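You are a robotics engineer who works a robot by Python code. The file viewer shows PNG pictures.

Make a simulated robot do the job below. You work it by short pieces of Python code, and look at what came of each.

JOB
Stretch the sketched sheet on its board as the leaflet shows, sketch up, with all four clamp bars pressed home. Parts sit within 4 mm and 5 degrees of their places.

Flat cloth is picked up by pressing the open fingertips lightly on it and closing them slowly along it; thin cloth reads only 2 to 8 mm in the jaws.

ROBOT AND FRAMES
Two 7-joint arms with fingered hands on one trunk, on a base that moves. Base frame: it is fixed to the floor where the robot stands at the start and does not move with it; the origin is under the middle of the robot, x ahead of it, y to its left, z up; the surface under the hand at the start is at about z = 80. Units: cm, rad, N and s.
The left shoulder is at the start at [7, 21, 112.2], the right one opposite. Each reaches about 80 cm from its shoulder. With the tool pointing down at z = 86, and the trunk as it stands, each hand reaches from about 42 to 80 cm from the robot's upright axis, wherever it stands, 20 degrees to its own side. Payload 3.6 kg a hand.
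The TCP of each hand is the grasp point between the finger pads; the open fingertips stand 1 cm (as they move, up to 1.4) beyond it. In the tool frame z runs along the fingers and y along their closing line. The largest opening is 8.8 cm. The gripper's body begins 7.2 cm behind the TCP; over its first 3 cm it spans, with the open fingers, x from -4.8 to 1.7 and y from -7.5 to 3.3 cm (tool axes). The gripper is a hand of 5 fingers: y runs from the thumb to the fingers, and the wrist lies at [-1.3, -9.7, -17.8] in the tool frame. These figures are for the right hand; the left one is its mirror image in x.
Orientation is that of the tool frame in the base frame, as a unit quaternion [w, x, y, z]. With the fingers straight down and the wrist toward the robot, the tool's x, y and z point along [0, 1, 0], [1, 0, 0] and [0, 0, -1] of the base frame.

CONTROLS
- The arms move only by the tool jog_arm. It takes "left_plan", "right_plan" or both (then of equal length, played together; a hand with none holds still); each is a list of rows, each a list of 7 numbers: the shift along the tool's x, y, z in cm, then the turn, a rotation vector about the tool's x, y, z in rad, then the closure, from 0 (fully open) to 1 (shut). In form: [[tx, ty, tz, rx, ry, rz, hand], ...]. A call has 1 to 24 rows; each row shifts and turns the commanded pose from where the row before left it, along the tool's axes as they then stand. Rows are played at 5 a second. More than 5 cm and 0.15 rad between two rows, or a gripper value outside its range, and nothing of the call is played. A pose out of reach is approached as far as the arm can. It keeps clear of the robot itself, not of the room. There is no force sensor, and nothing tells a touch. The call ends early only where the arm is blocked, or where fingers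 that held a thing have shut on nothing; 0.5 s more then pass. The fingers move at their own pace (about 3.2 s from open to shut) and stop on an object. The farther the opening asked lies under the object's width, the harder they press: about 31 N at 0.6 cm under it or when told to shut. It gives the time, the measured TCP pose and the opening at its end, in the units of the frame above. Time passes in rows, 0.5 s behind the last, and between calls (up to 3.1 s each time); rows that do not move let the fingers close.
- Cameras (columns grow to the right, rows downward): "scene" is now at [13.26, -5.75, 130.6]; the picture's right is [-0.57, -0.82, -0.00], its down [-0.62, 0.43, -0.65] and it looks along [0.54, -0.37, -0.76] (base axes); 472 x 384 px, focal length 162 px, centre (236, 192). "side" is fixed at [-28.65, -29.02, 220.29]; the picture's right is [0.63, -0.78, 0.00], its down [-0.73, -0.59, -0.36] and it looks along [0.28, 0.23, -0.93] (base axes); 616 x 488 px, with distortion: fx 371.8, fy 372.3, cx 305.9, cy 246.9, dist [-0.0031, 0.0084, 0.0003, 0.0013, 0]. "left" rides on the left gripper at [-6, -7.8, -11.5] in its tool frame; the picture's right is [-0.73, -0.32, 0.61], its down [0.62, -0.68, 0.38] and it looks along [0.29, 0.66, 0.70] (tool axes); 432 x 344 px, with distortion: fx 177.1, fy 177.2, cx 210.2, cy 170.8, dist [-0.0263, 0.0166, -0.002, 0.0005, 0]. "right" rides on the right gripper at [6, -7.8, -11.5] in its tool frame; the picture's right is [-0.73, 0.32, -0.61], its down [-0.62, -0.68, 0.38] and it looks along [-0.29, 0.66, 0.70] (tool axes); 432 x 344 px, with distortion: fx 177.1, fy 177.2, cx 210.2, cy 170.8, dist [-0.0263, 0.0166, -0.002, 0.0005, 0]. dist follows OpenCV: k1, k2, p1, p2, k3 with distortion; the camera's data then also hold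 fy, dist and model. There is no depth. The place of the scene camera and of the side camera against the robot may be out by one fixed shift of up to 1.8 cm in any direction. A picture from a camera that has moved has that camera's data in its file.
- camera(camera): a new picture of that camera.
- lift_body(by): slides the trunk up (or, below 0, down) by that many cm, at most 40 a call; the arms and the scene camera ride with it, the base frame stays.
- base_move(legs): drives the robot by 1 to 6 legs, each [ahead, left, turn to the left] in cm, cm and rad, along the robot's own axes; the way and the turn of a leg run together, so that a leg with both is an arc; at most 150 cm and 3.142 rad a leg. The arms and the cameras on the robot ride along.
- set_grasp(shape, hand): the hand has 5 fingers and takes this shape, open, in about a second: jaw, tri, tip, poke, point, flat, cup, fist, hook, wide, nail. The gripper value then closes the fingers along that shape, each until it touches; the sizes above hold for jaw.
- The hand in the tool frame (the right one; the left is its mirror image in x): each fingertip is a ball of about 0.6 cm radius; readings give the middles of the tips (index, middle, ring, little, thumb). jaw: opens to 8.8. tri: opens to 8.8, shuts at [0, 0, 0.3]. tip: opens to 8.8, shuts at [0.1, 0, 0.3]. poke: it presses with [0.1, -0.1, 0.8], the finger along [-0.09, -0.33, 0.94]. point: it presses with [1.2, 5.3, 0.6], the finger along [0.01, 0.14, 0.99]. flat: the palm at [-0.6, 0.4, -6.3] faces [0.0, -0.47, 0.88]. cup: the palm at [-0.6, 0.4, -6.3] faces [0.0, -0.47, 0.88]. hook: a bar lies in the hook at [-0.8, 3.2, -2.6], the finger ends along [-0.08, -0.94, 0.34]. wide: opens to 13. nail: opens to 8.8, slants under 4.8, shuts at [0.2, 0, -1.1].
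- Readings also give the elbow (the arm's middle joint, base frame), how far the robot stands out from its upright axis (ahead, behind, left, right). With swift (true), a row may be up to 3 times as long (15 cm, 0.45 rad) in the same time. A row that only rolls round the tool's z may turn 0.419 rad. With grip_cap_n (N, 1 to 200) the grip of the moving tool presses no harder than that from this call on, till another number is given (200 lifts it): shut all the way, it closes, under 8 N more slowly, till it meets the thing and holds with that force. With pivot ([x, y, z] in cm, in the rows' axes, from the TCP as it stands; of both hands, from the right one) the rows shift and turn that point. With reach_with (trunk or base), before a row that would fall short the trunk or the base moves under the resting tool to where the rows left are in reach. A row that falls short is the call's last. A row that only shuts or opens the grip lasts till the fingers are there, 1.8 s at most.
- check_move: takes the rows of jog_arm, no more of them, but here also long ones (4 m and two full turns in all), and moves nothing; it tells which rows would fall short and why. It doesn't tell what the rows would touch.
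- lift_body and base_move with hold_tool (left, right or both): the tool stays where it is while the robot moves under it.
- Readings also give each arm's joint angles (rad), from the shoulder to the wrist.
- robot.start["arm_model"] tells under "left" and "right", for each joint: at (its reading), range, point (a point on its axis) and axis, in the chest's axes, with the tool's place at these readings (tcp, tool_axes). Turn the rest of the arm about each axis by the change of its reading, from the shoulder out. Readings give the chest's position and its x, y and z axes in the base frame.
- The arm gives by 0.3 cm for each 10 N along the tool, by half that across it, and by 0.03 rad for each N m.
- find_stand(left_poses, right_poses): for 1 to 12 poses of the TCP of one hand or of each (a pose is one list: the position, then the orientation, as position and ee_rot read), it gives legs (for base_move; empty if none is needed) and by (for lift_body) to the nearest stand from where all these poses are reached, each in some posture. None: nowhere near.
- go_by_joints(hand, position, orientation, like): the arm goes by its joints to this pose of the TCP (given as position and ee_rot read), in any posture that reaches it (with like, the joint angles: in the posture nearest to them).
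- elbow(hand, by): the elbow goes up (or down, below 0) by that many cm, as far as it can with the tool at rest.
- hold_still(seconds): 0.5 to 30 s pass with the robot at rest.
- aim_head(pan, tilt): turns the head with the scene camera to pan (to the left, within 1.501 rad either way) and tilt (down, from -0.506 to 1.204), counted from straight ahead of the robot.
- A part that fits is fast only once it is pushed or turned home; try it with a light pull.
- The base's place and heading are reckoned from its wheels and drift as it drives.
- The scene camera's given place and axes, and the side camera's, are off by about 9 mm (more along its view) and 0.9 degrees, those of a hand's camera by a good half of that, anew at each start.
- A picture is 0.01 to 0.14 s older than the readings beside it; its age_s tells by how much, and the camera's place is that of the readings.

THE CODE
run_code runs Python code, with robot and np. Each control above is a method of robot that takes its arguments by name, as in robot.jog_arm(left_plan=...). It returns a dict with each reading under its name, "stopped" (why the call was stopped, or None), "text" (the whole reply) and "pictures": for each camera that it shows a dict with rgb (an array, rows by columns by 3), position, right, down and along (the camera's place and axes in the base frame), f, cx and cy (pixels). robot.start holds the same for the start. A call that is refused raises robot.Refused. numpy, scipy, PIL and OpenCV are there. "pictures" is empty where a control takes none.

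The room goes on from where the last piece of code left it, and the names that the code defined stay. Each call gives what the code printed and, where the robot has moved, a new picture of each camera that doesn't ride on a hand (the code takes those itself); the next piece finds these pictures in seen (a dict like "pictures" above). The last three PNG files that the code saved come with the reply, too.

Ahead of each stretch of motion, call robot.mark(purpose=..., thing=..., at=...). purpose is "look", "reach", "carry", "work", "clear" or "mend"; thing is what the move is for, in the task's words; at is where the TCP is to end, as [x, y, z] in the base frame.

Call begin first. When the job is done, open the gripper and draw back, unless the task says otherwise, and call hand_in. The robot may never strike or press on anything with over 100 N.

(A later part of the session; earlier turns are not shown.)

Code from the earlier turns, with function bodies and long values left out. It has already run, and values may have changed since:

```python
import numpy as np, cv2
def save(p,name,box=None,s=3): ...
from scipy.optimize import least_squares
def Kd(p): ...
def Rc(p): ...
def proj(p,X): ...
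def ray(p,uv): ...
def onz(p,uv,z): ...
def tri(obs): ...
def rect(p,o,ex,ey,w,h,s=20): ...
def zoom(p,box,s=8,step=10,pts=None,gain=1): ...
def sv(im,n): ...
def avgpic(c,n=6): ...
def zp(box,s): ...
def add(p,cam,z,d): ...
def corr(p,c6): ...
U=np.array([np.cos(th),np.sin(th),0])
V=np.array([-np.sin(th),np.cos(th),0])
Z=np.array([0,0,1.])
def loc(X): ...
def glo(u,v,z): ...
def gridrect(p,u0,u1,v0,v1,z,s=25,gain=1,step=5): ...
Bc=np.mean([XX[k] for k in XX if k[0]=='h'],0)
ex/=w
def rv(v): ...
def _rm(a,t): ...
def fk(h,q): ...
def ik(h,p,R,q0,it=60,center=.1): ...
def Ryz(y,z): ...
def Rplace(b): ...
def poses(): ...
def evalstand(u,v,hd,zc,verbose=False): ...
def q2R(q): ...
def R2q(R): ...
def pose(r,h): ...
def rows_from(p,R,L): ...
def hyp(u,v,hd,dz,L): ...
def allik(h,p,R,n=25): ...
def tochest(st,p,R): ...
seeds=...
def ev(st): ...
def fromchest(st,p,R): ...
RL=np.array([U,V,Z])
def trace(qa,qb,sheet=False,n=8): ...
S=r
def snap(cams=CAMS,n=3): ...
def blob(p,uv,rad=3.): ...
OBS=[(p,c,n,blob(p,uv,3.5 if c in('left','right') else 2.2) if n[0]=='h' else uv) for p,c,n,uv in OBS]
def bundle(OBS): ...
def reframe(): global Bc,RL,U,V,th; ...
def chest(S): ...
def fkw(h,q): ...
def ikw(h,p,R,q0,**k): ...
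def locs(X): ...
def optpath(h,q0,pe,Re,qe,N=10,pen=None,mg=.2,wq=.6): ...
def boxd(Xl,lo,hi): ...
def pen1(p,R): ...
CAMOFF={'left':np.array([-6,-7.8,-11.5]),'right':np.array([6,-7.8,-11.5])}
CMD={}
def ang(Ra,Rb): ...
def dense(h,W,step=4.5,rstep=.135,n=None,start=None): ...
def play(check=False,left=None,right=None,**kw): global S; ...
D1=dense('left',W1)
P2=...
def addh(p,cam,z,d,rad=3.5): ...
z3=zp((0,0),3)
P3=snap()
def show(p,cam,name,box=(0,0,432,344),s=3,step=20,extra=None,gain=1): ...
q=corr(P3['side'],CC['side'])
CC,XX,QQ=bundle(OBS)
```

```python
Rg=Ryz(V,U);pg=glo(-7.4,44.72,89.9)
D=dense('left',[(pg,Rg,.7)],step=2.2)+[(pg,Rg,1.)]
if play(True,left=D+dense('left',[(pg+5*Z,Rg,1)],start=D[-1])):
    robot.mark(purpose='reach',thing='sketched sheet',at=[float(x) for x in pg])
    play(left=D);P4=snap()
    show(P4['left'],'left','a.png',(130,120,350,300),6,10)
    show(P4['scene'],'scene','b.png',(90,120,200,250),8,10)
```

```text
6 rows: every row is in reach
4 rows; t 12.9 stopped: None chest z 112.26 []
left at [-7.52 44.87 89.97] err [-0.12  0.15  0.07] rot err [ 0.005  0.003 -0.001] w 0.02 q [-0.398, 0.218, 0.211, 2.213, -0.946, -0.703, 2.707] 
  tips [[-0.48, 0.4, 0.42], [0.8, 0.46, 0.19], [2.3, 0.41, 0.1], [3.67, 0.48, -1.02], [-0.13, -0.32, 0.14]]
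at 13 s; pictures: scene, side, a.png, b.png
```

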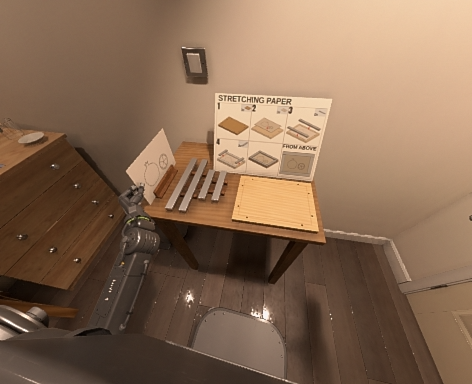

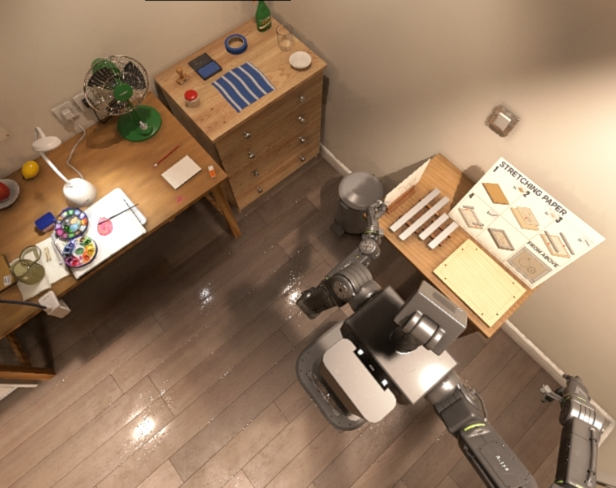

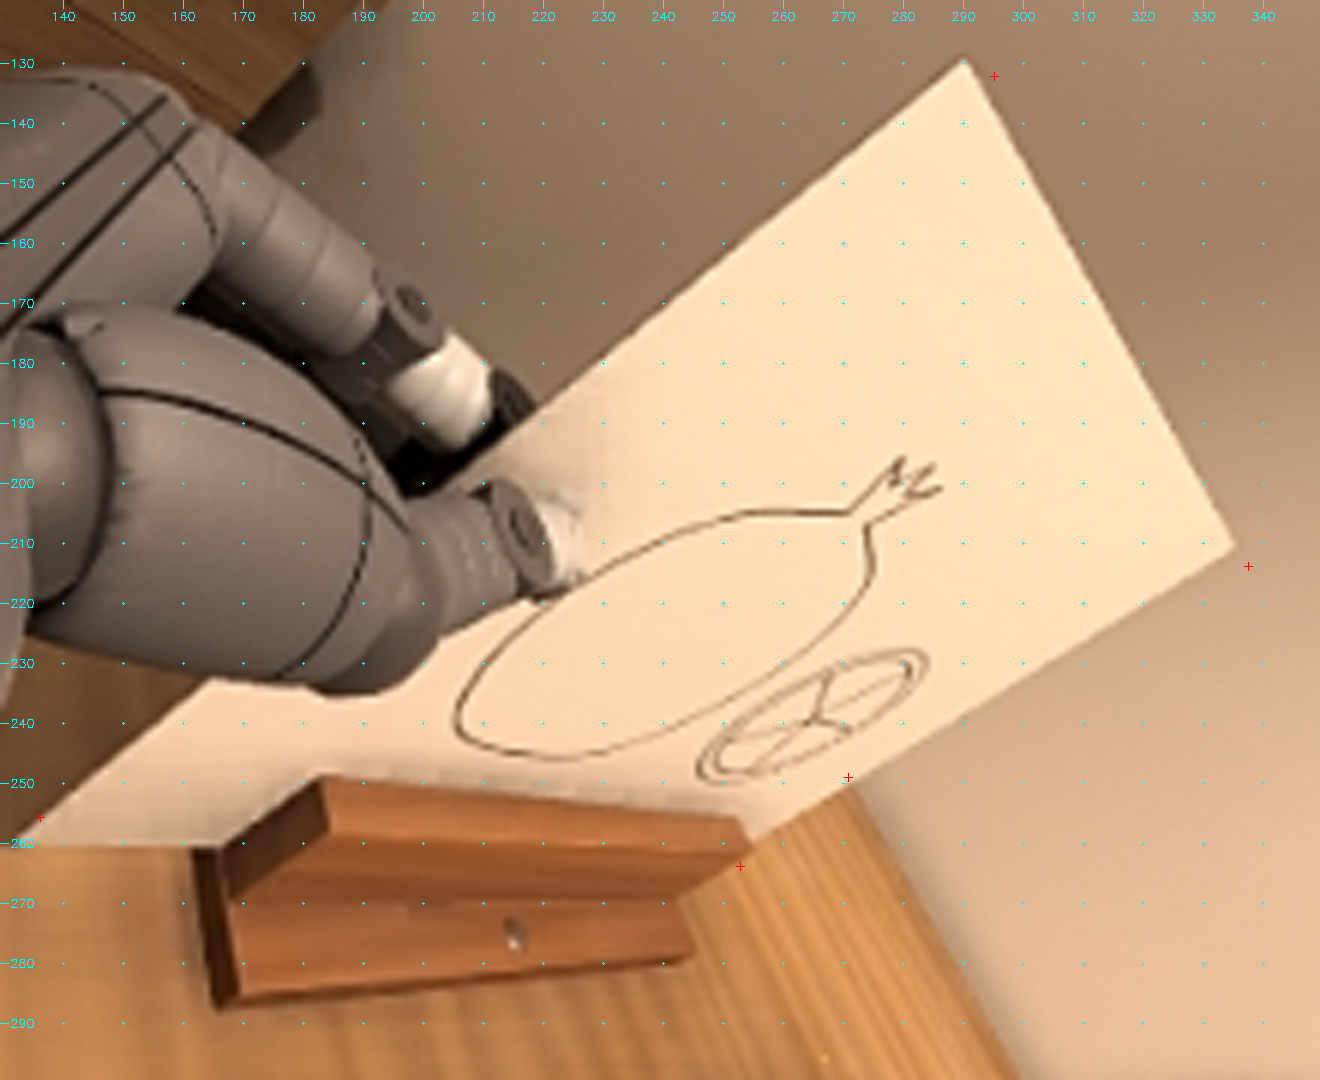

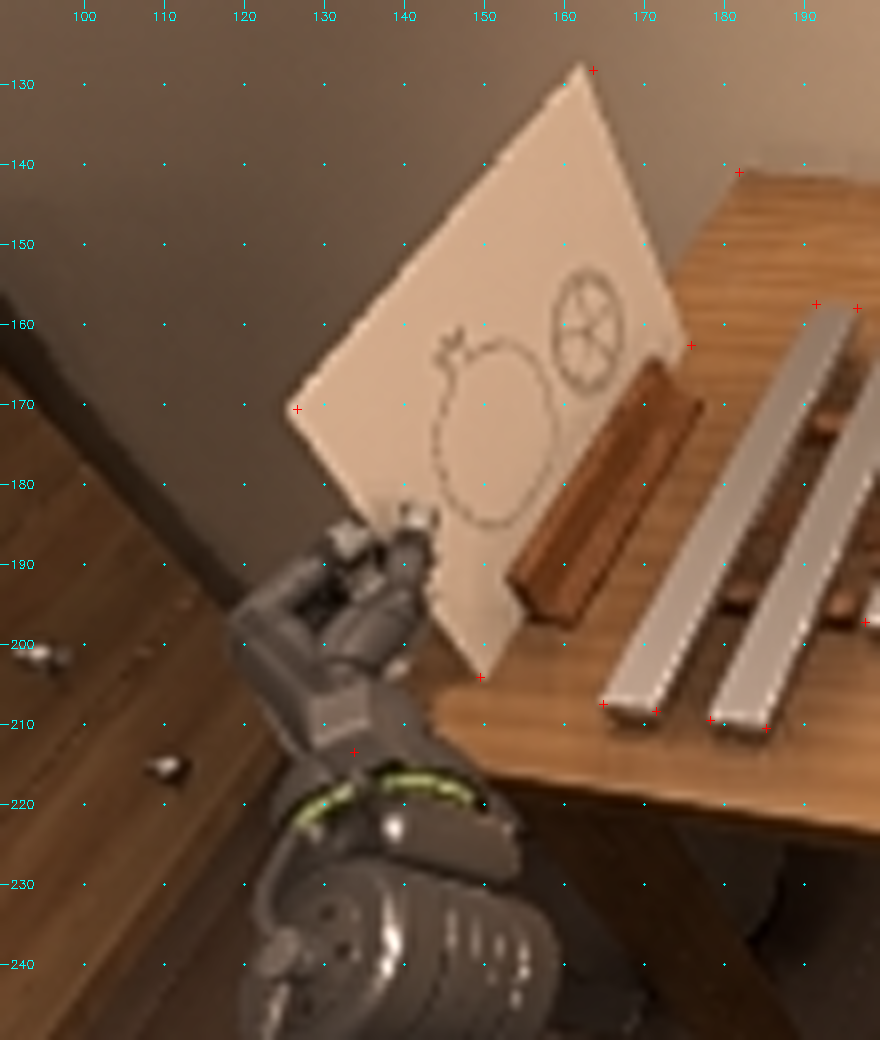

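```python
robot.mark(purpose='carry',thing='sketched sheet',at=[float(x) for x in glo(0,10.3,87)])
play(left=dense('left',[(pg+5*Z,Rg,1)],step=1.3));P5=snap()
show(P5['left'],'left','a.png',(100,110,360,310),5,10)
show(P5['scene'],'scene','b.png',(90,100,200,230),8,10)
show(P5['side'],'side','c.png',(350,140,460,240),8,10)
```

```text
4 rows; t 15.1 stopped: None chest z 112.17 []
left at [-7.56 44.88 94.98] err [-0.16  0.16  0.08] rot err [ 0.003  0.003 -0.001] w 0.02 q [-0.37, 0.311, 0.222, 2.347, -0.757, -0.855, 2.557] 
  tips [[-0.54, 0.42, 0.38], [0.78, 0.28, 0.21], [2.24, 0.15, 0.02], [3.53, 0.02, -1.09], [-0.24, -0.19, 0.17]]
at 15 s; pictures: scene, side, a.png, b.png, c.png
```

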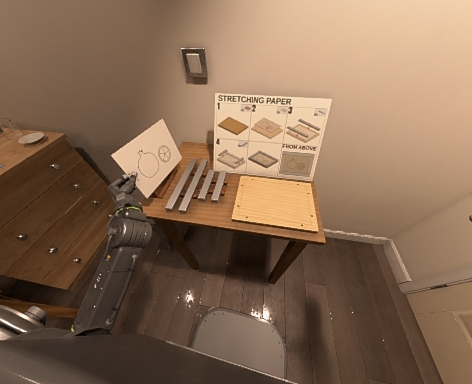

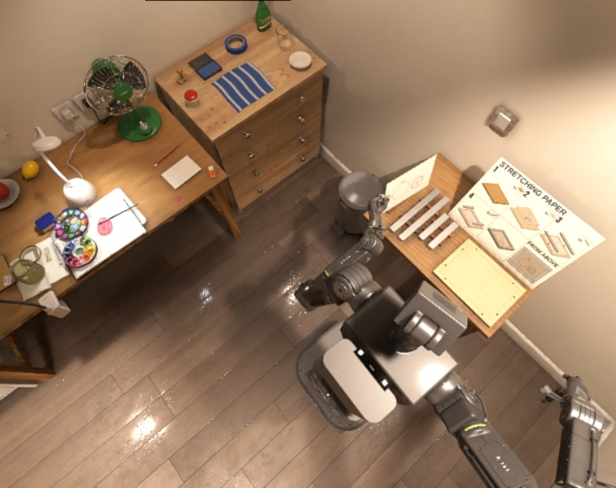

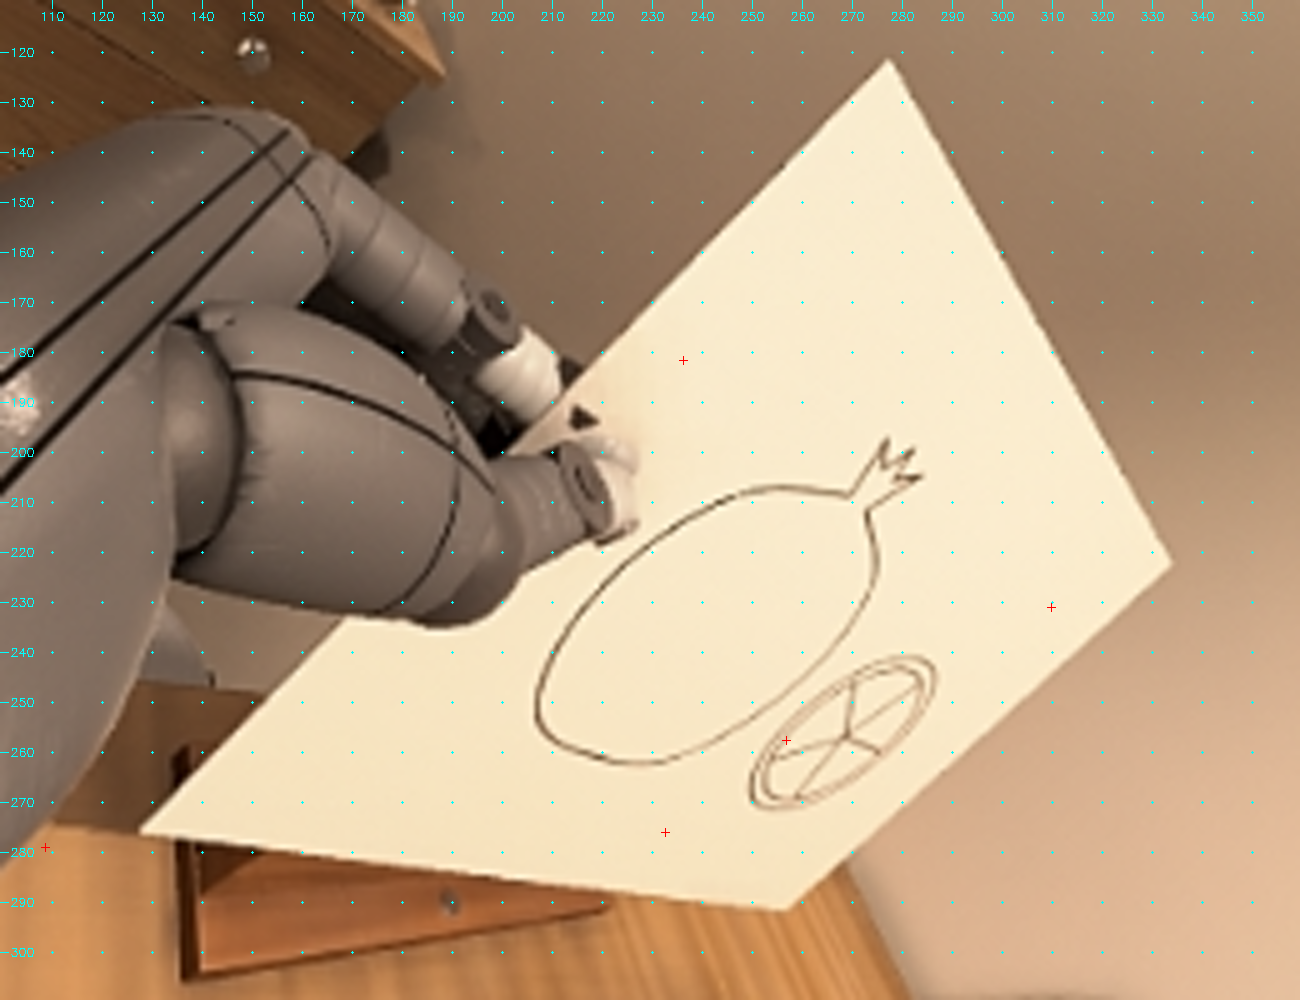

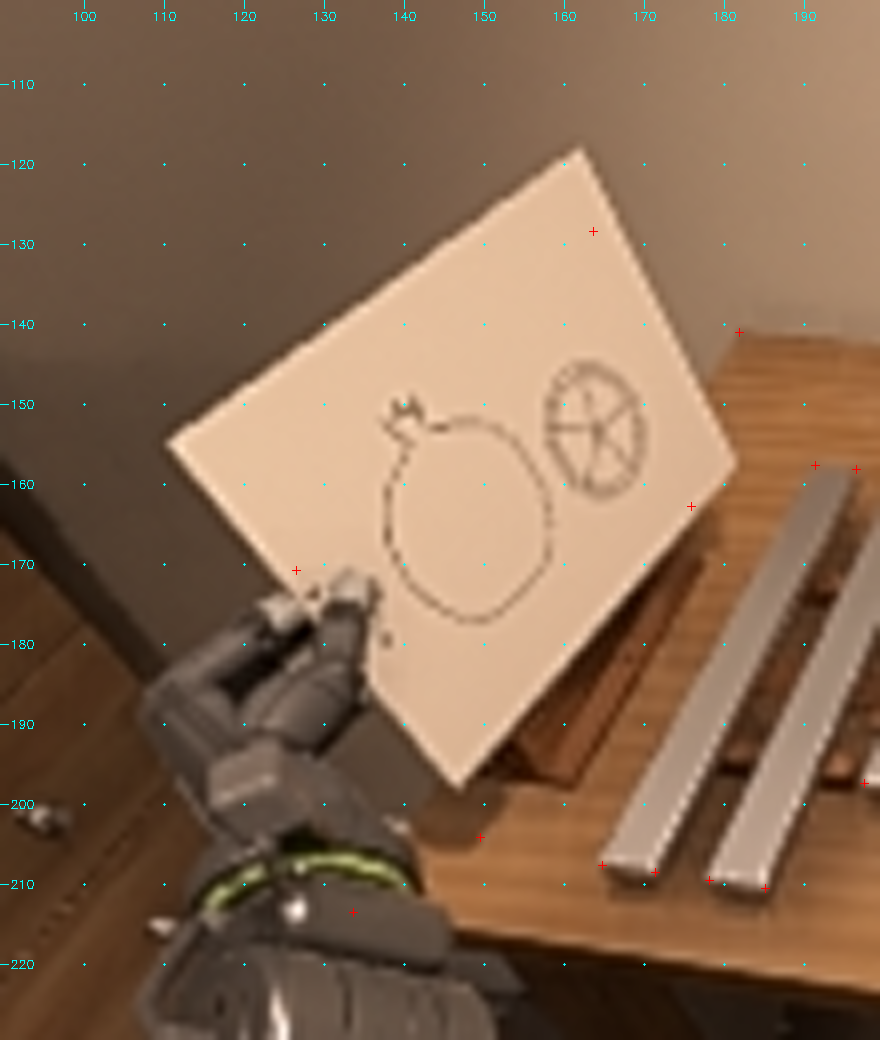

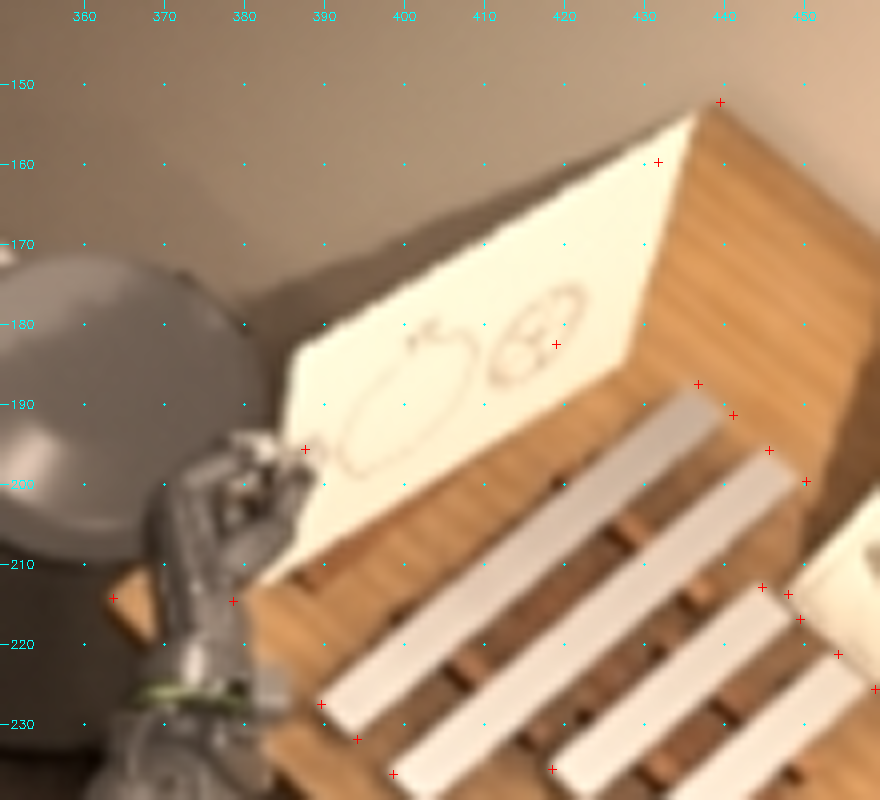

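```python
def toolpose(P_,h):
    # tool pose from the reading and from the camera's given place
    p,R=pose(S,h);return (p+P_[h]['position']-R@CAMOFF[h])/2,R
SW,SH=23.8,16.8
def scorn(w=None,hh=None):
    w=w or SW;hh=hh or SH
    return dict(tl=np.array([hh/2,w/2,0]),tr=np.array([hh/2,-w/2,0]),bl=np.array([-hh/2,w/2,0]),br=np.array([-hh/2,-w/2,0]))
def fitsheet(obs,c0,R0,size=False):
    def res(x):
        R=rv(x[3:6])@R0;C=scorn(SW+x[6],SH+x[7])
        return np.concatenate([(proj(q,c0+x[:3]+R@C[k])-uv) for q,k,uv in obs]+[x[6:]*(0.01 if size else 100)])
    s=least_squares(res,np.zeros(8));print('res',s.fun.round(1),'size',SW+s.x[6],SH+s.x[7]);return c0+s.x[:3],rv(s.x[3:6])@R0
def mko(P_,cam,z,d):
    q=corr(P_[cam],CC[cam]);return [(q,k,np.array(z(*v))) for k,v in d.items()]
ob=mko(P5,'left',zp((100,110),5),dict(tl=(889,57),tr=(1174,564),bl=(137,833),br=(788,911)))+mko(P5,'scene',zp((90,100),8),dict(tl=(164,443),tr=(582,144),bl=(459,792),br=(740,465)))+mko(P5,'side',zp((350,140),8),dict(tl=(294,351),tr=(698,108),br=(625,365)))
cs,Rs=fitsheet(ob,glo(3,44,94),np.c_[Z,-U,-V],True)
p,R=toolpose(P5,'left');cT,RT=R.T@(cs-p),R.T@Rs
print(cT,RT,[ (k,(cT+RT@c).round(2)) for k,c in scorn().items()])
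```

```text
res [-0.1 -0.4 -0.2 -0.5  0.4 -0.1 -0.5  0.2  0.2  0.4  0.1  0.1  0.2  0.4  0.2  0.3  0.5  0.7  0.8  0.5  0.7 -0.2  0.   0. ] size 24.445712138184827 17.436594620401397
[ 1.213 -1.113 10.58 ] [[-0.978 -0.043 -0.205]
 [ 0.199  0.113 -0.974]
 [ 0.065 -0.993 -0.102]] [('tl', array([-7.51,  1.9 , -0.69])), ('tr', array([-6.49, -0.78, 22.94])), ('bl', array([ 8.92, -1.45, -1.78])), ('br', array([ 9.93, -4.12, 21.85]))]
at 15 s; pictures: none, as the robot has not moved
```

```python
SW,SH=24.,17.
cs,Rs=fitsheet(ob,cs,Rs);cT,RT=R.T@(cs-p),R.T@Rs
pp=avgpic('left',2);show(pp,'left','a.png',(100,110,360,310),5,10,extra=[cs+Rs@c for c in scorn().values()])
def sheetgoal(gam,h,du=0,dv=0):
    g=np.radians(gam);Rs=RL.T@rv([g,0,0]);c=glo(du,-SW/2+dv,Bc[2]+h)+Rs@[0,SW/2,0];return c,Rs
def toolfor(c,Rs,cT,RT): R=Rs@RT.T;return c-R@cT,R
pe,Re=toolfor(*sheetgoal(10,3.5),cT,RT)
SP=np.array([cT+RT@np.array([a*SH/2,b*SW/2,0]) for a in(-1,0,1) for b in(-1,-.5,0,.5,1)])
HP2=np.array([[0,1.3,.5],[3.6,1.5,-1],[4,3,-4],[4.8,3.3,-8],[-1.7,3.3,-8],[4.8,-3,-12]])
def leafd(X):
    n=np.array([-.859,0,.513]);d=(X-[13.05,0,81])@n
    return np.maximum(np.maximum(d,X[:,1]-26.9),X[:,2]-107)
def pen2(p,R):
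    X=locs(p+np.vstack([SP,HP2])@R.T);return np.r_[np.clip(3.5-leafd(X),0,None),np.clip(86.5-X[:,2],0,None)]*.3
qe=ikw('left',pe,Re,seeds['left']['place'])[0]
W=optpath('left',np.array(S['left_joint angles']),pe,Re,qe,pen=pen2,wq=.4)
D=dense('left',[(p,R,1) for p,R in W],rstep=.12);print(len(D))
for p_,R_,g in D: X=locs(p_+SP@R_.T);print(leafd(X).min().round(1),X[:,2].min().round(1),X[:,1].min().round(1),end=' | ')
play(True,left=D)
```

```text
res [-0.  -0.4 -0.3 -0.4  1.2 -0.2  0.1  0.3  0.4  1.  -0.4  1.1 -0.2  0.2 -0.3  0.5  0.4  1.3 -0.1  1.7  0.1  0.3  0.1  0.1] size 24.00059521987324 17.00087804709722
[-0.44  0.45  0.26  2.32 -0.47 -0.61  2.68] [-6.1 42.  95.1] z [ 0.95 -0.3   0.1 ] y [ 0.31  0.94 -0.15]
[-0.41  0.6   0.2   2.32 -0.26 -0.64  2.68] [-4.3 38.7 94.7] z [ 0.9  -0.44  0.07] y [ 0.44  0.86 -0.25]
[-0.33  0.74  0.11  2.32 -0.03 -0.71  2.67] [-2.9 35.1 94.2] z [ 0.83 -0.55  0.01] y [ 0.52  0.77 -0.37]
[-0.2   0.86 -0.    2.31  0.2  -0.79  2.67] [-1.9 31.4 93.8] z [ 0.76 -0.65 -0.04] y [ 0.54  0.67 -0.5 ]
[-0.03  0.94 -0.15  2.28  0.44 -0.85  2.66] [-1.1 27.7 93.4] z [ 0.67 -0.73 -0.09] y [ 0.54  0.57 -0.62]
[ 0.18  0.98 -0.33  2.22  0.67 -0.89  2.63] [-0.6 24.1 92.9] z [ 0.57 -0.81 -0.13] y [ 0.51  0.48 -0.72]
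[ 0.4   0.96 -0.5   2.14  0.88 -0.95  2.57] [-0.2 20.5 92.3] z [ 0.46 -0.87 -0.17] y [ 0.45  0.39 -0.8 ]
[ 0.59  0.9  -0.66  2.04  1.07 -1.02  2.49] [ 0.1 17.  91.5] z [ 0.34 -0.92 -0.2 ] y [ 0.38  0.33 -0.87]
[ 0.74  0.81 -0.78  1.9   1.24 -1.1   2.42] [ 0.4 13.4 90.6] z [ 0.21 -0.95 -0.23] y [ 0.29  0.28 -0.92]
[ 0.86  0.69 -0.88  1.75  1.36 -1.21  2.34] [ 0.6  9.9 89.5] z [ 0.07 -0.96 -0.27] y [ 0.2   0.28 -0.94]
17
10.3 86.0 37.2 | 6.7 86.4 33.6 | 3.3 86.5 29.9 | 3.6 86.5 25.9 | 4.0 86.5 21.7 | 4.6 86.6 17.8 | 5.5 86.7 14.2 | 5.6 86.5 10.8 | 5.1 86.4 7.5 | 4.7 86.4 4.4 | 4.5 86.5 1.4 | 4.5 86.5 -1.3 | 4.6 86.5 -3.9 | 4.9 86.5 -6.2 | 5.3 86.5 -8.4 | 5.7 86.2 -10.3 | 6.3 85.7 -12.0 | 17 rows: every row is in reach
at 15 s; pictures: scene, side, a.png
```

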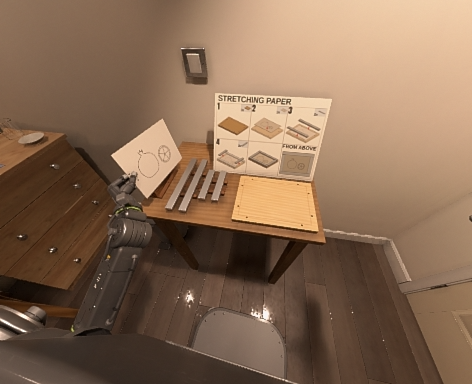

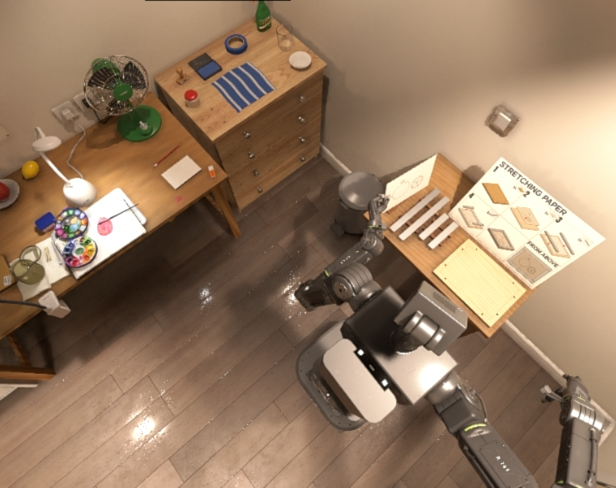

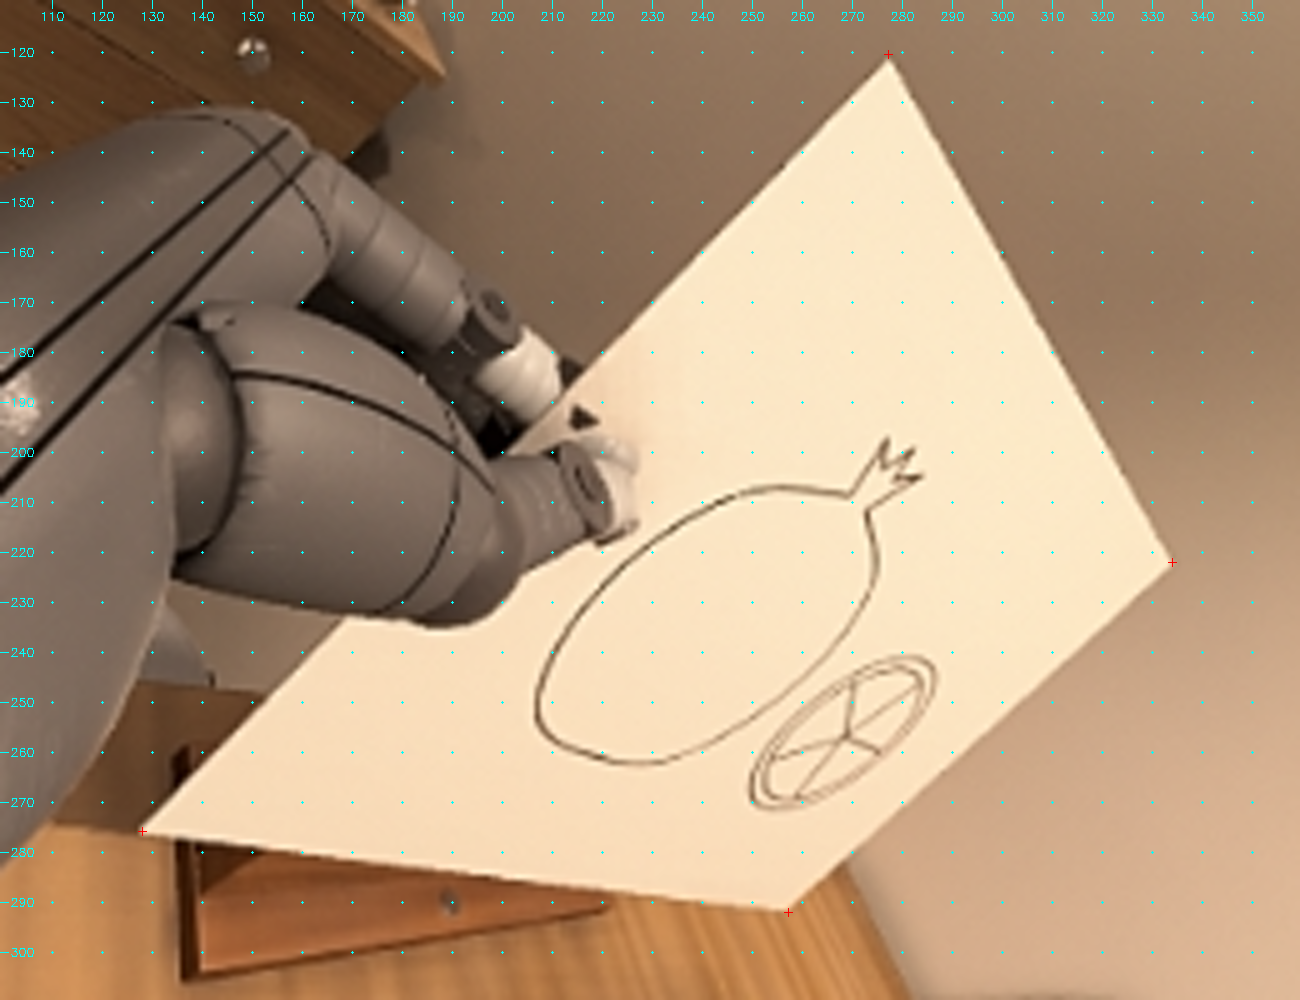

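```python
D=dense('left',[(p_+Z*(.7 if 0<i<8 else 0),R_,1) for i,(p_,R_) in enumerate(W)],n=21)
Rr=Ryz(U+V,-Z)
DR=dense('right',[(glo(0,-12.5,92),Rr,0)],n=21)
if play(True,left=D,right=DR):
    robot.mark(purpose='carry',thing='sketched sheet',at=[float(x) for x in pe])
    S=robot.set_grasp(shape='poke',hand='right');print(S['right_fingertips'],S['left_fingertips'],S['right_position'],CMD['right'][0])
    play(left=D,right=DR);P6=snap()
    p,R=toolpose(P6,'left');ex=list(XX.values())+[p+R@(cT+RT@c) for c in scorn().values()]
    show(P6['left'],'left','a.png',(100,100,380,330),5,10,extra=ex)
    show(P6['scene'],'scene','b.png',(190,140,340,250),8,10,extra=ex)
    show(P6['right'],'right','c.png',extra=ex)
```

```text
21 rows: every row is in reach
[[0.19, 0.46, 0.42], [-0.73, -0.33, -3.58], [-2.09, -0.6, -4.39], [-3.3, -0.75, -4.61], [0.93, 0.12, -3.27]] [[-0.51, 0.44, 0.44], [0.78, 0.28, 0.21], [2.24, 0.15, 0.02], [3.53, 0.02, -1.09], [-0.14, -0.31, 0.1]] [16.86, -84.86, 103.27] [ 16.96  -84.986 103.22 ]
21 rows; t 22.2 stopped: None chest z 112.32 []
left at [ 0.54 10.11 89.64] err [-0.05  0.17  0.09] rot err [-0.002 -0.004  0.003] w 0.02 q [0.806, 0.681, -0.806, 1.777, 1.321, -1.248, 2.339] 
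  tips [[-0.5, 0.51, 0.45], [0.86, 0.37, 0.33], [2.32, -0.04, 0.04], [3.41, -0.09, -1.04], [-0.08, -0.17, 0.19]]
right at [ -0.1  -12.52  92.17] err [-0.1  -0.02  0.17] rot err [-0.003  0.003 -0.004] w 0.0 q [-0.993, 2.391, 0.698, 1.808, 1.97, -0.424, -0.087] 
  tips [[0.14, 0.06, 0.29], [-0.81, -0.33, -3.93], [-2.09, -0.58, -4.57], [-3.11, -0.73, -5.15], [0.51, -0.3, -3.36]]
Traceback (most recent call last):
  File "code24", line 10, in <module>
    show(P6['left'],'left','a.png',(100,100,380,330),5,10,extra=ex)
    ~~~~^^^^^^^^^^^^^^^^^^^^^^^^^^^^^^^^^^^^^^^^^^^^^^^^^^^^^^^^^^^
  File "code18", line 5, in show
    sv(zoom(q,box,s,step,pts=proj(q,X),gain=gain),name)
       ~~~~^^^^^^^^^^^^^^^^^^^^^^^^^^^^^^^^^^^^^^
  File "code2", line 46, in zoom
    cv2.drawMarker(im,(int((q[0]-box[0]+.5)*s),int((q[1]-box[1]+.5)*s)),(255,0,0),cv2.MARKER_CROSS,9,1)
    ~~~~~~~~~~~~~~^^^^^^^^^^^^^^^^^^^^^^^^^^^^^^^^^^^^^^^^^^^^^^^^^^^^^^^^^^^^^^^^^^^^^^^^^^^^^^^^^^^^^
cv2.error: OpenCV(4.12.0) :-1: error: (-5:Bad argument) in function 'drawMarker'
> Overload resolution failed:
>  - Can't parse 'position'. Sequence item with index 0 has a wrong type
>  - Can't parse 'position'. Sequence item with index 0 has a wrong type
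at 22 s; pictures: scene, side
```

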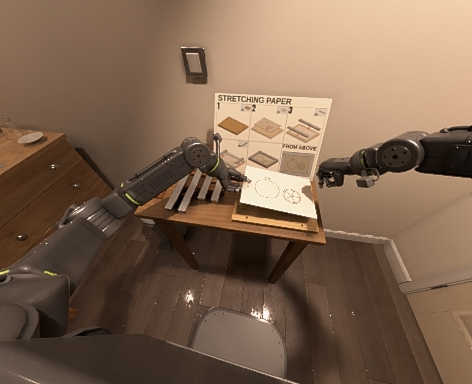

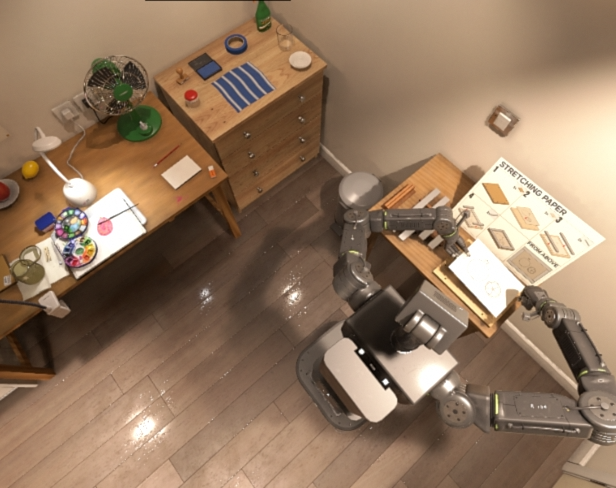

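```python
def show(p,cam,name,box=(0,0,432,344),s=3,step=20,extra=None,gain=1):
    q=corr(p,CC[cam]) if cam else p;X=np.array(list(XX.values())) if extra is None else np.array(extra)
    sv(zoom(q,box,s,step,pts=np.clip(proj(q,X),-1e3,1e3) if len(X) else None,gain=gain),name)
show(P6['left'],'left','a.png',(100,100,380,330),5,10,extra=ex)
show(P6['scene'],'scene','b.png',(190,140,340,250),8,10,extra=ex)
show(P6['right'],'right','c.png',extra=ex)
```

```text
at 22 s; pictures: a.png, b.png, c.png
```

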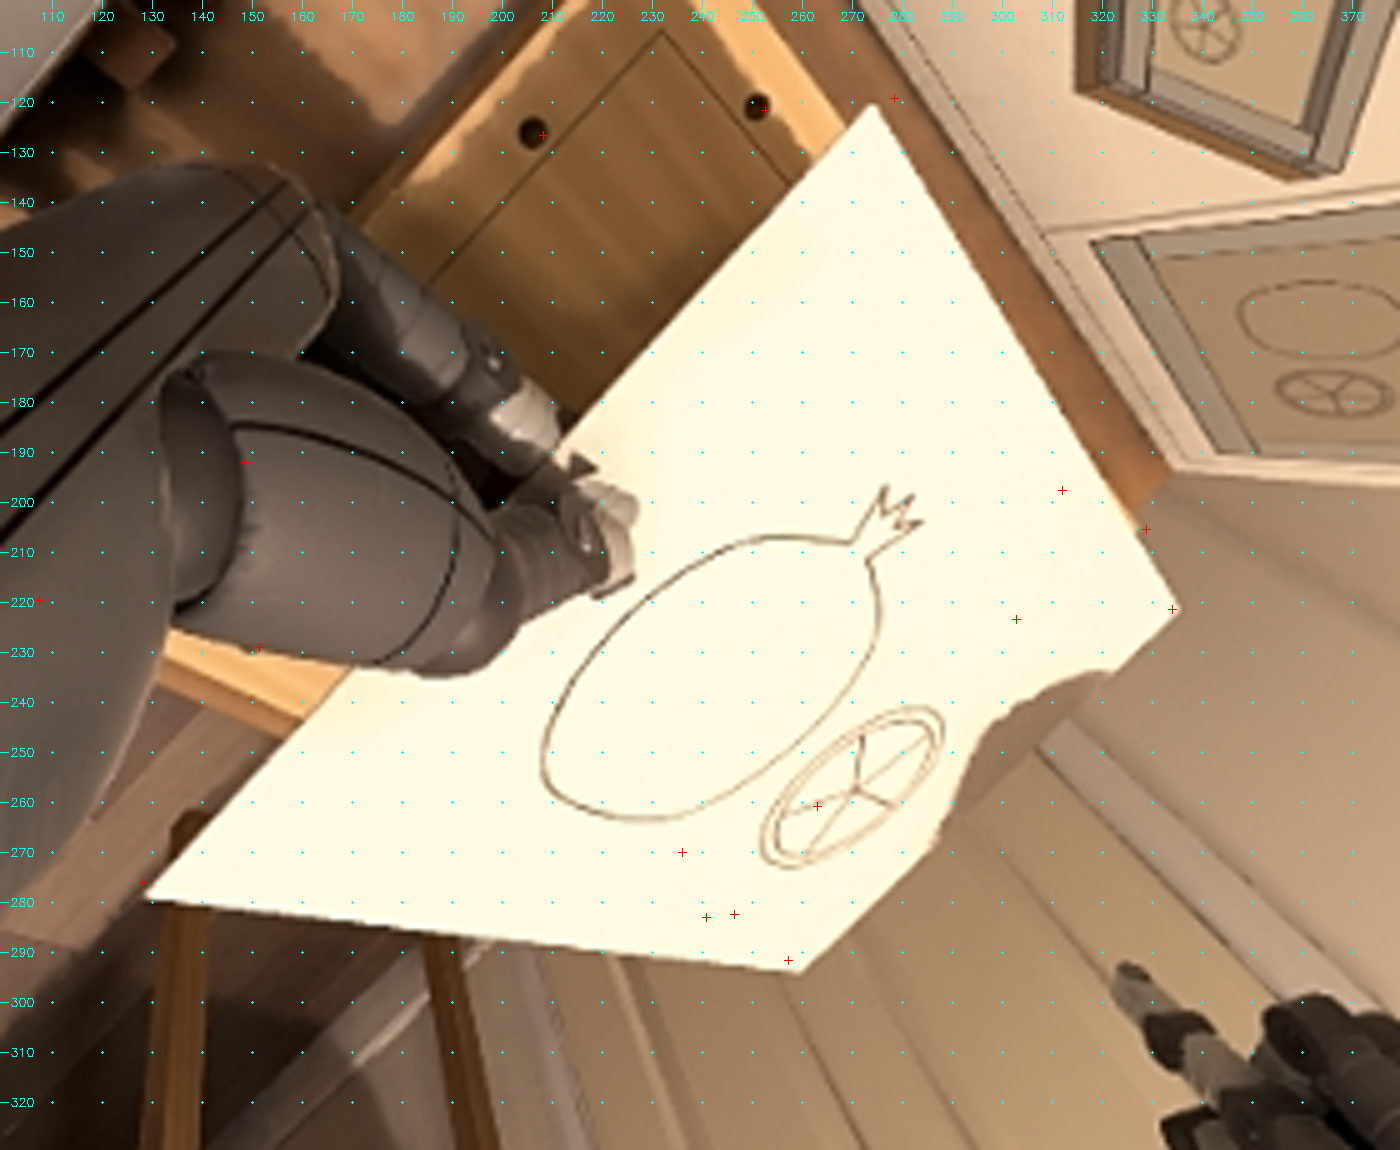

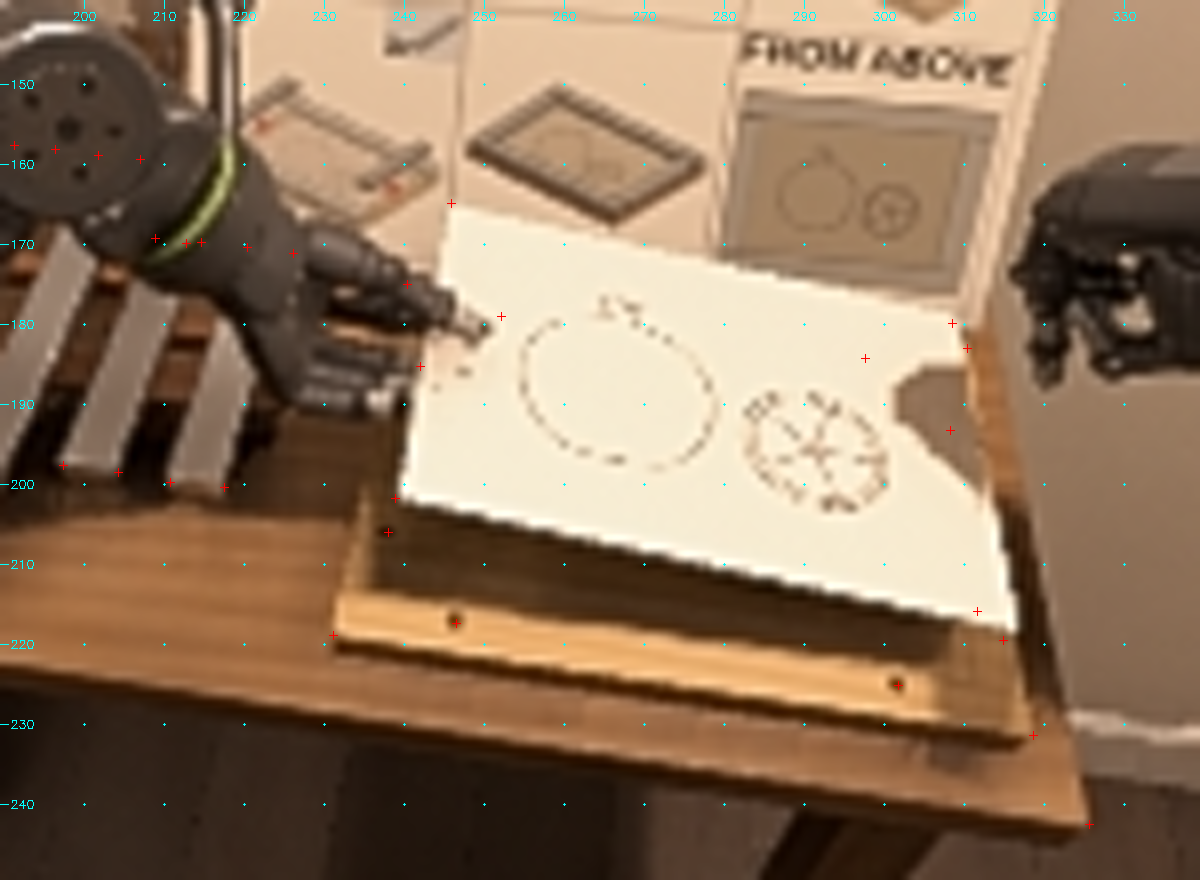

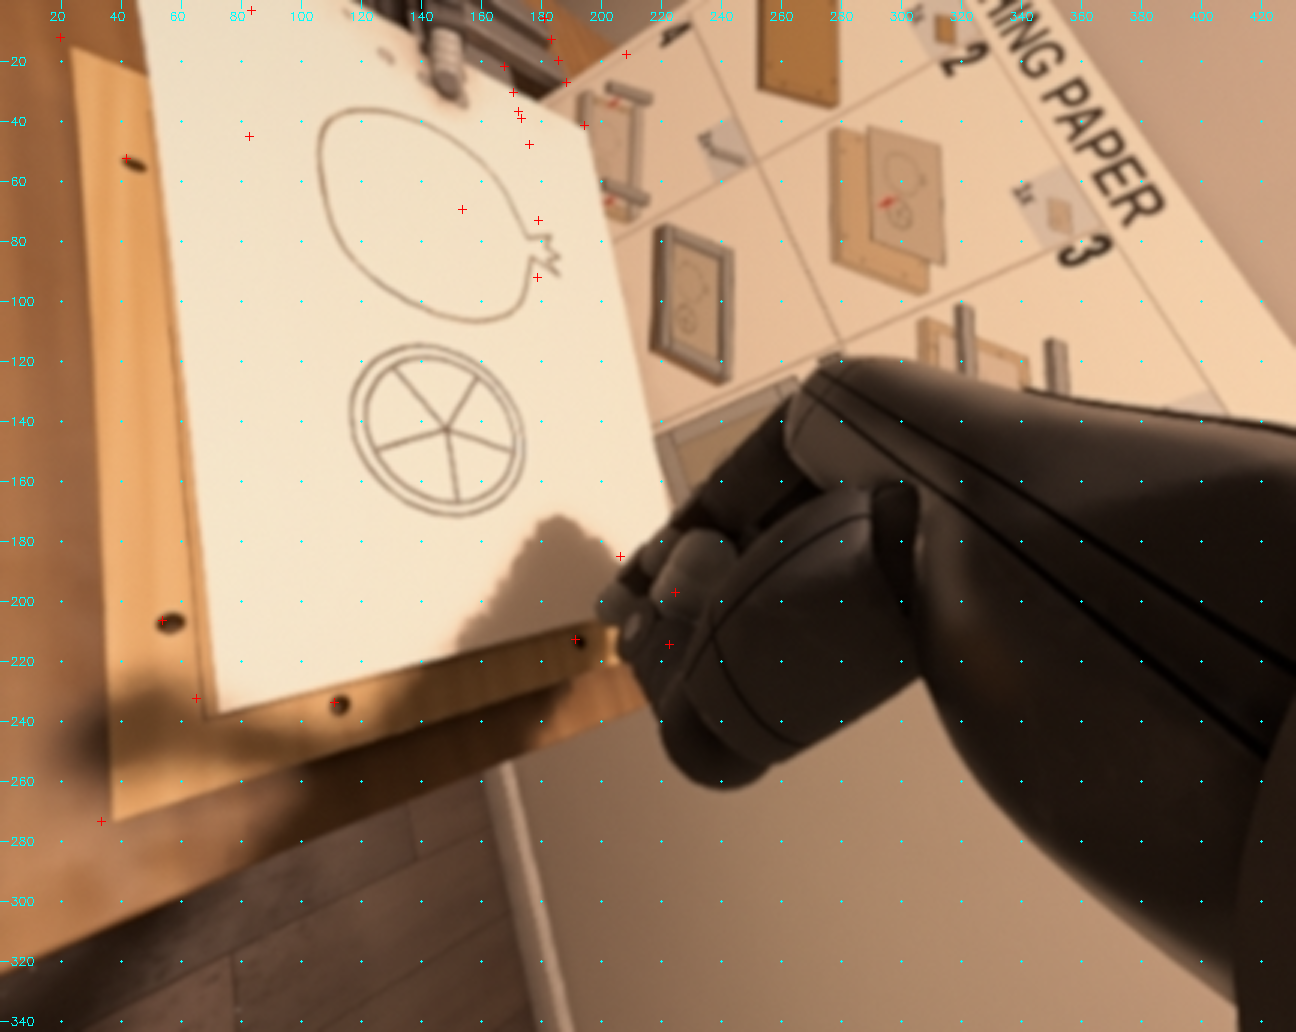

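```python
zl=zp((100,100),5)
addh(P6['right'],'right',z3,dict(hNl=(134,164,6),hNr=(171,623,7.5),hRn=(340,705,5.5)))
add(P6['right'],'right',z3,dict(Pnl=(71,46),Pnr=(112,821),hRf=(579,642)))
add(P6['left'],'left',zl,dict(hLf=(533,133),hFl=(757,107)))
CC,XX,QQ=bundle(OBS);reframe()
for k in sorted(XX):
    if k[0] in 'hPT':print(k,loc(XX[k]).round(2),end='; ')
print()
def cam(P_,c): return QQ.get(id(P_[c])) or corr(P_[c],CC[c])
def mko(P_,c,z,d):
    q=cam(P_,c);return [(q,k,np.array(z(*v))) for k,v in d.items()]
ob=mko(P6,'left',zl,dict(tl=(874,102),tr=(1181,609),bl=(143,896),br=(801,973)))+mko(P6,'scene',zp((190,140),8),dict(tl=(449,204),tr=(961,314),bl=(399,497),br=(1019,631)))+mko(P6,'right',z3,dict(tl=(586,131),br=(219,712)))
cs,Rs=fitsheet(ob,*sheetgoal(10,3.5),True)
print(loc(cs),RL@Rs)
print('outline',loc(onz(cam(P6,'left'),zl(662,31),Bc[2])),loc(onz(cam(P6,'right'),z3(206,720),Bc[2])),loc(onz(cam(P2,'left'),z3(557,949),Bc[2])))
print('hole',loc(onz(cam(P6,'left'),zl(519,133),Bc[2]))-loc(onz(cam(P6,'left'),zl(548,133),Bc[2])))
```

```text
rms 0.5592318179566481 drift [ 0.011 -0.498 -0.004]
scene [ 0.227 -0.392  1.396 -0.001  0.014  0.006] [0.133 0.151 0.095 0.002 0.002 0.002]
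side [ 0.52   0.077  1.384 -0.     0.003 -0.007] [0.453 0.495 0.328 0.003 0.003 0.002]
left [-0.246 -0.077  0.383 -0.003  0.005 -0.003] [0.055 0.069 0.054 0.001 0.002 0.001]
right [-0.007  0.327  0.794  0.007  0.001 -0.003] [0.092 0.077 0.066 0.002 0.002 0.001]
Bc [ 42.801 -55.997  82.129] th -10.829969150185152
Pfl [10.55 14.05 82.13]; Pfr [ 10.53 -13.99  82.13]; Pnl [-10.46  13.96  82.13]; Pnr [-10.46 -13.98  82.13]; Tfl [33.49 49.44 80.  ]; Tnl [-12.94  49.31  80.  ]; Tnr [-12.79 -16.59  80.  ]; hFl [ 9.06  9.01 82.13]; hFr [ 9.04 -8.98 82.13]; hLf [ 4.98 12.57 82.14]; hLn [-4.98 12.55 82.12]; hNl [-9.07  8.98 82.12]; hNr [-9.07 -8.99 82.14]; hRf [  4.98 -12.53  82.13]; hRn [ -4.95 -12.6   82.12]; 
res [ 0.1 -0.2 -0.   0.3 -0.1  0.   0.2 -0.2  0.4  0.2 -0.5  0.2  0.5  0.2 -0.1 -0.2 -0.  -0.1 -0.   0.  -0.  -0. ] size 23.98916191761301 16.93963628640723
[-0.074 -0.27  88.01 ] [[ 1.    -0.016  0.013]
 [ 0.018  0.988 -0.157]
 [-0.01   0.157  0.988]]
outline [ 8.483 11.979 82.129] [ -8.462 -12.018  82.129] [-8.5   11.97  82.129]
hole [-0.443  0.483  0.   ]
at 22 s; pictures: none, as the robot has not moved
```

```python
def retarget(h,cs,Rs,cg,Rg):
    dR=Rg@Rs.T;return cg+dR@(CMD[h][0]-cs),dR@CMD[h][1]
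cg,Rg_=sheetgoal(9,0.15)
pe,Re=retarget('left',cs,Rs,cg,Rg_)
print(loc(pe),locs(pe+HP2@Re.T))
D=dense('left',[(pe+Z*.5,Re,1)],step=1.2)+[(pe,Re,1)]
TIP=np.array([.14,.06,.29]);Rr=Ryz(U+V,-Z)
def pokeat(u,v,zsurf,R): return glo(u,v,zsurf+.6)-R@TIP
DR=dense('right',[(pokeat(0,-11,Bc[2]+2,Rr),Rr,0)],n=len(D))
if play(True,left=D,right=DR):
    robot.mark(purpose='carry',thing='sketched sheet',at=[float(x) for x in pe])
    play(left=D,right=DR);P7=snap()
    ex=[XX[k] for k in XX if k[0] in'hP']+[cg+Rg_@c for c in scorn().values()]
    show(P7['left'],'left','a.png',(100,80,380,310),5,10,extra=ex)
    show(P7['scene'],'scene','b.png',(190,140,340,250),8,10,extra=ex)
    show(P7['right'],'right','c.png',extra=ex)
```

```text
[ 0.874  9.999 85.699] [[ 1.183  9.877 84.346]
 [-2.36  11.41  83.76 ]
 [-2.581 14.711 83.08 ]
 [-3.504 18.647 83.705]
 [ 2.83  18.581 85.16 ]
 [-5.087 20.752 90.687]]
4 rows: every row is in reach
4 rows; t 24.3 stopped: None chest z 112.14 []
left at [ 0.73 10.2  85.91] err [-0.15  0.2   0.21] rot err [-0.003 -0.     0.006] w 0.02 q [0.796, 0.696, -0.892, 1.714, 1.335, -1.143, 2.258] 
  tips [[-0.52, 0.44, 0.37], [0.86, 0.37, 0.33], [2.32, -0.04, 0.04], [3.6, -0.13, -1.11], [0.04, -0.31, 0.16]]
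right at [  0.   -11.08  85.01] err [-0.06  0.06 -0.01] rot err [-0.004  0.001 -0.004] w 0.0 q [-1.107, 2.52, 0.588, 1.773, 1.845, -0.209, 0.054] 
  tips [[0.14, 0.06, 0.29], [-0.81, -0.33, -3.93], [-2.09, -0.58, -4.57], [-3.11, -0.73, -5.15], [0.51, -0.3, -3.36]]
at 24 s; pictures: scene, side, a.png, b.png, c.png
```

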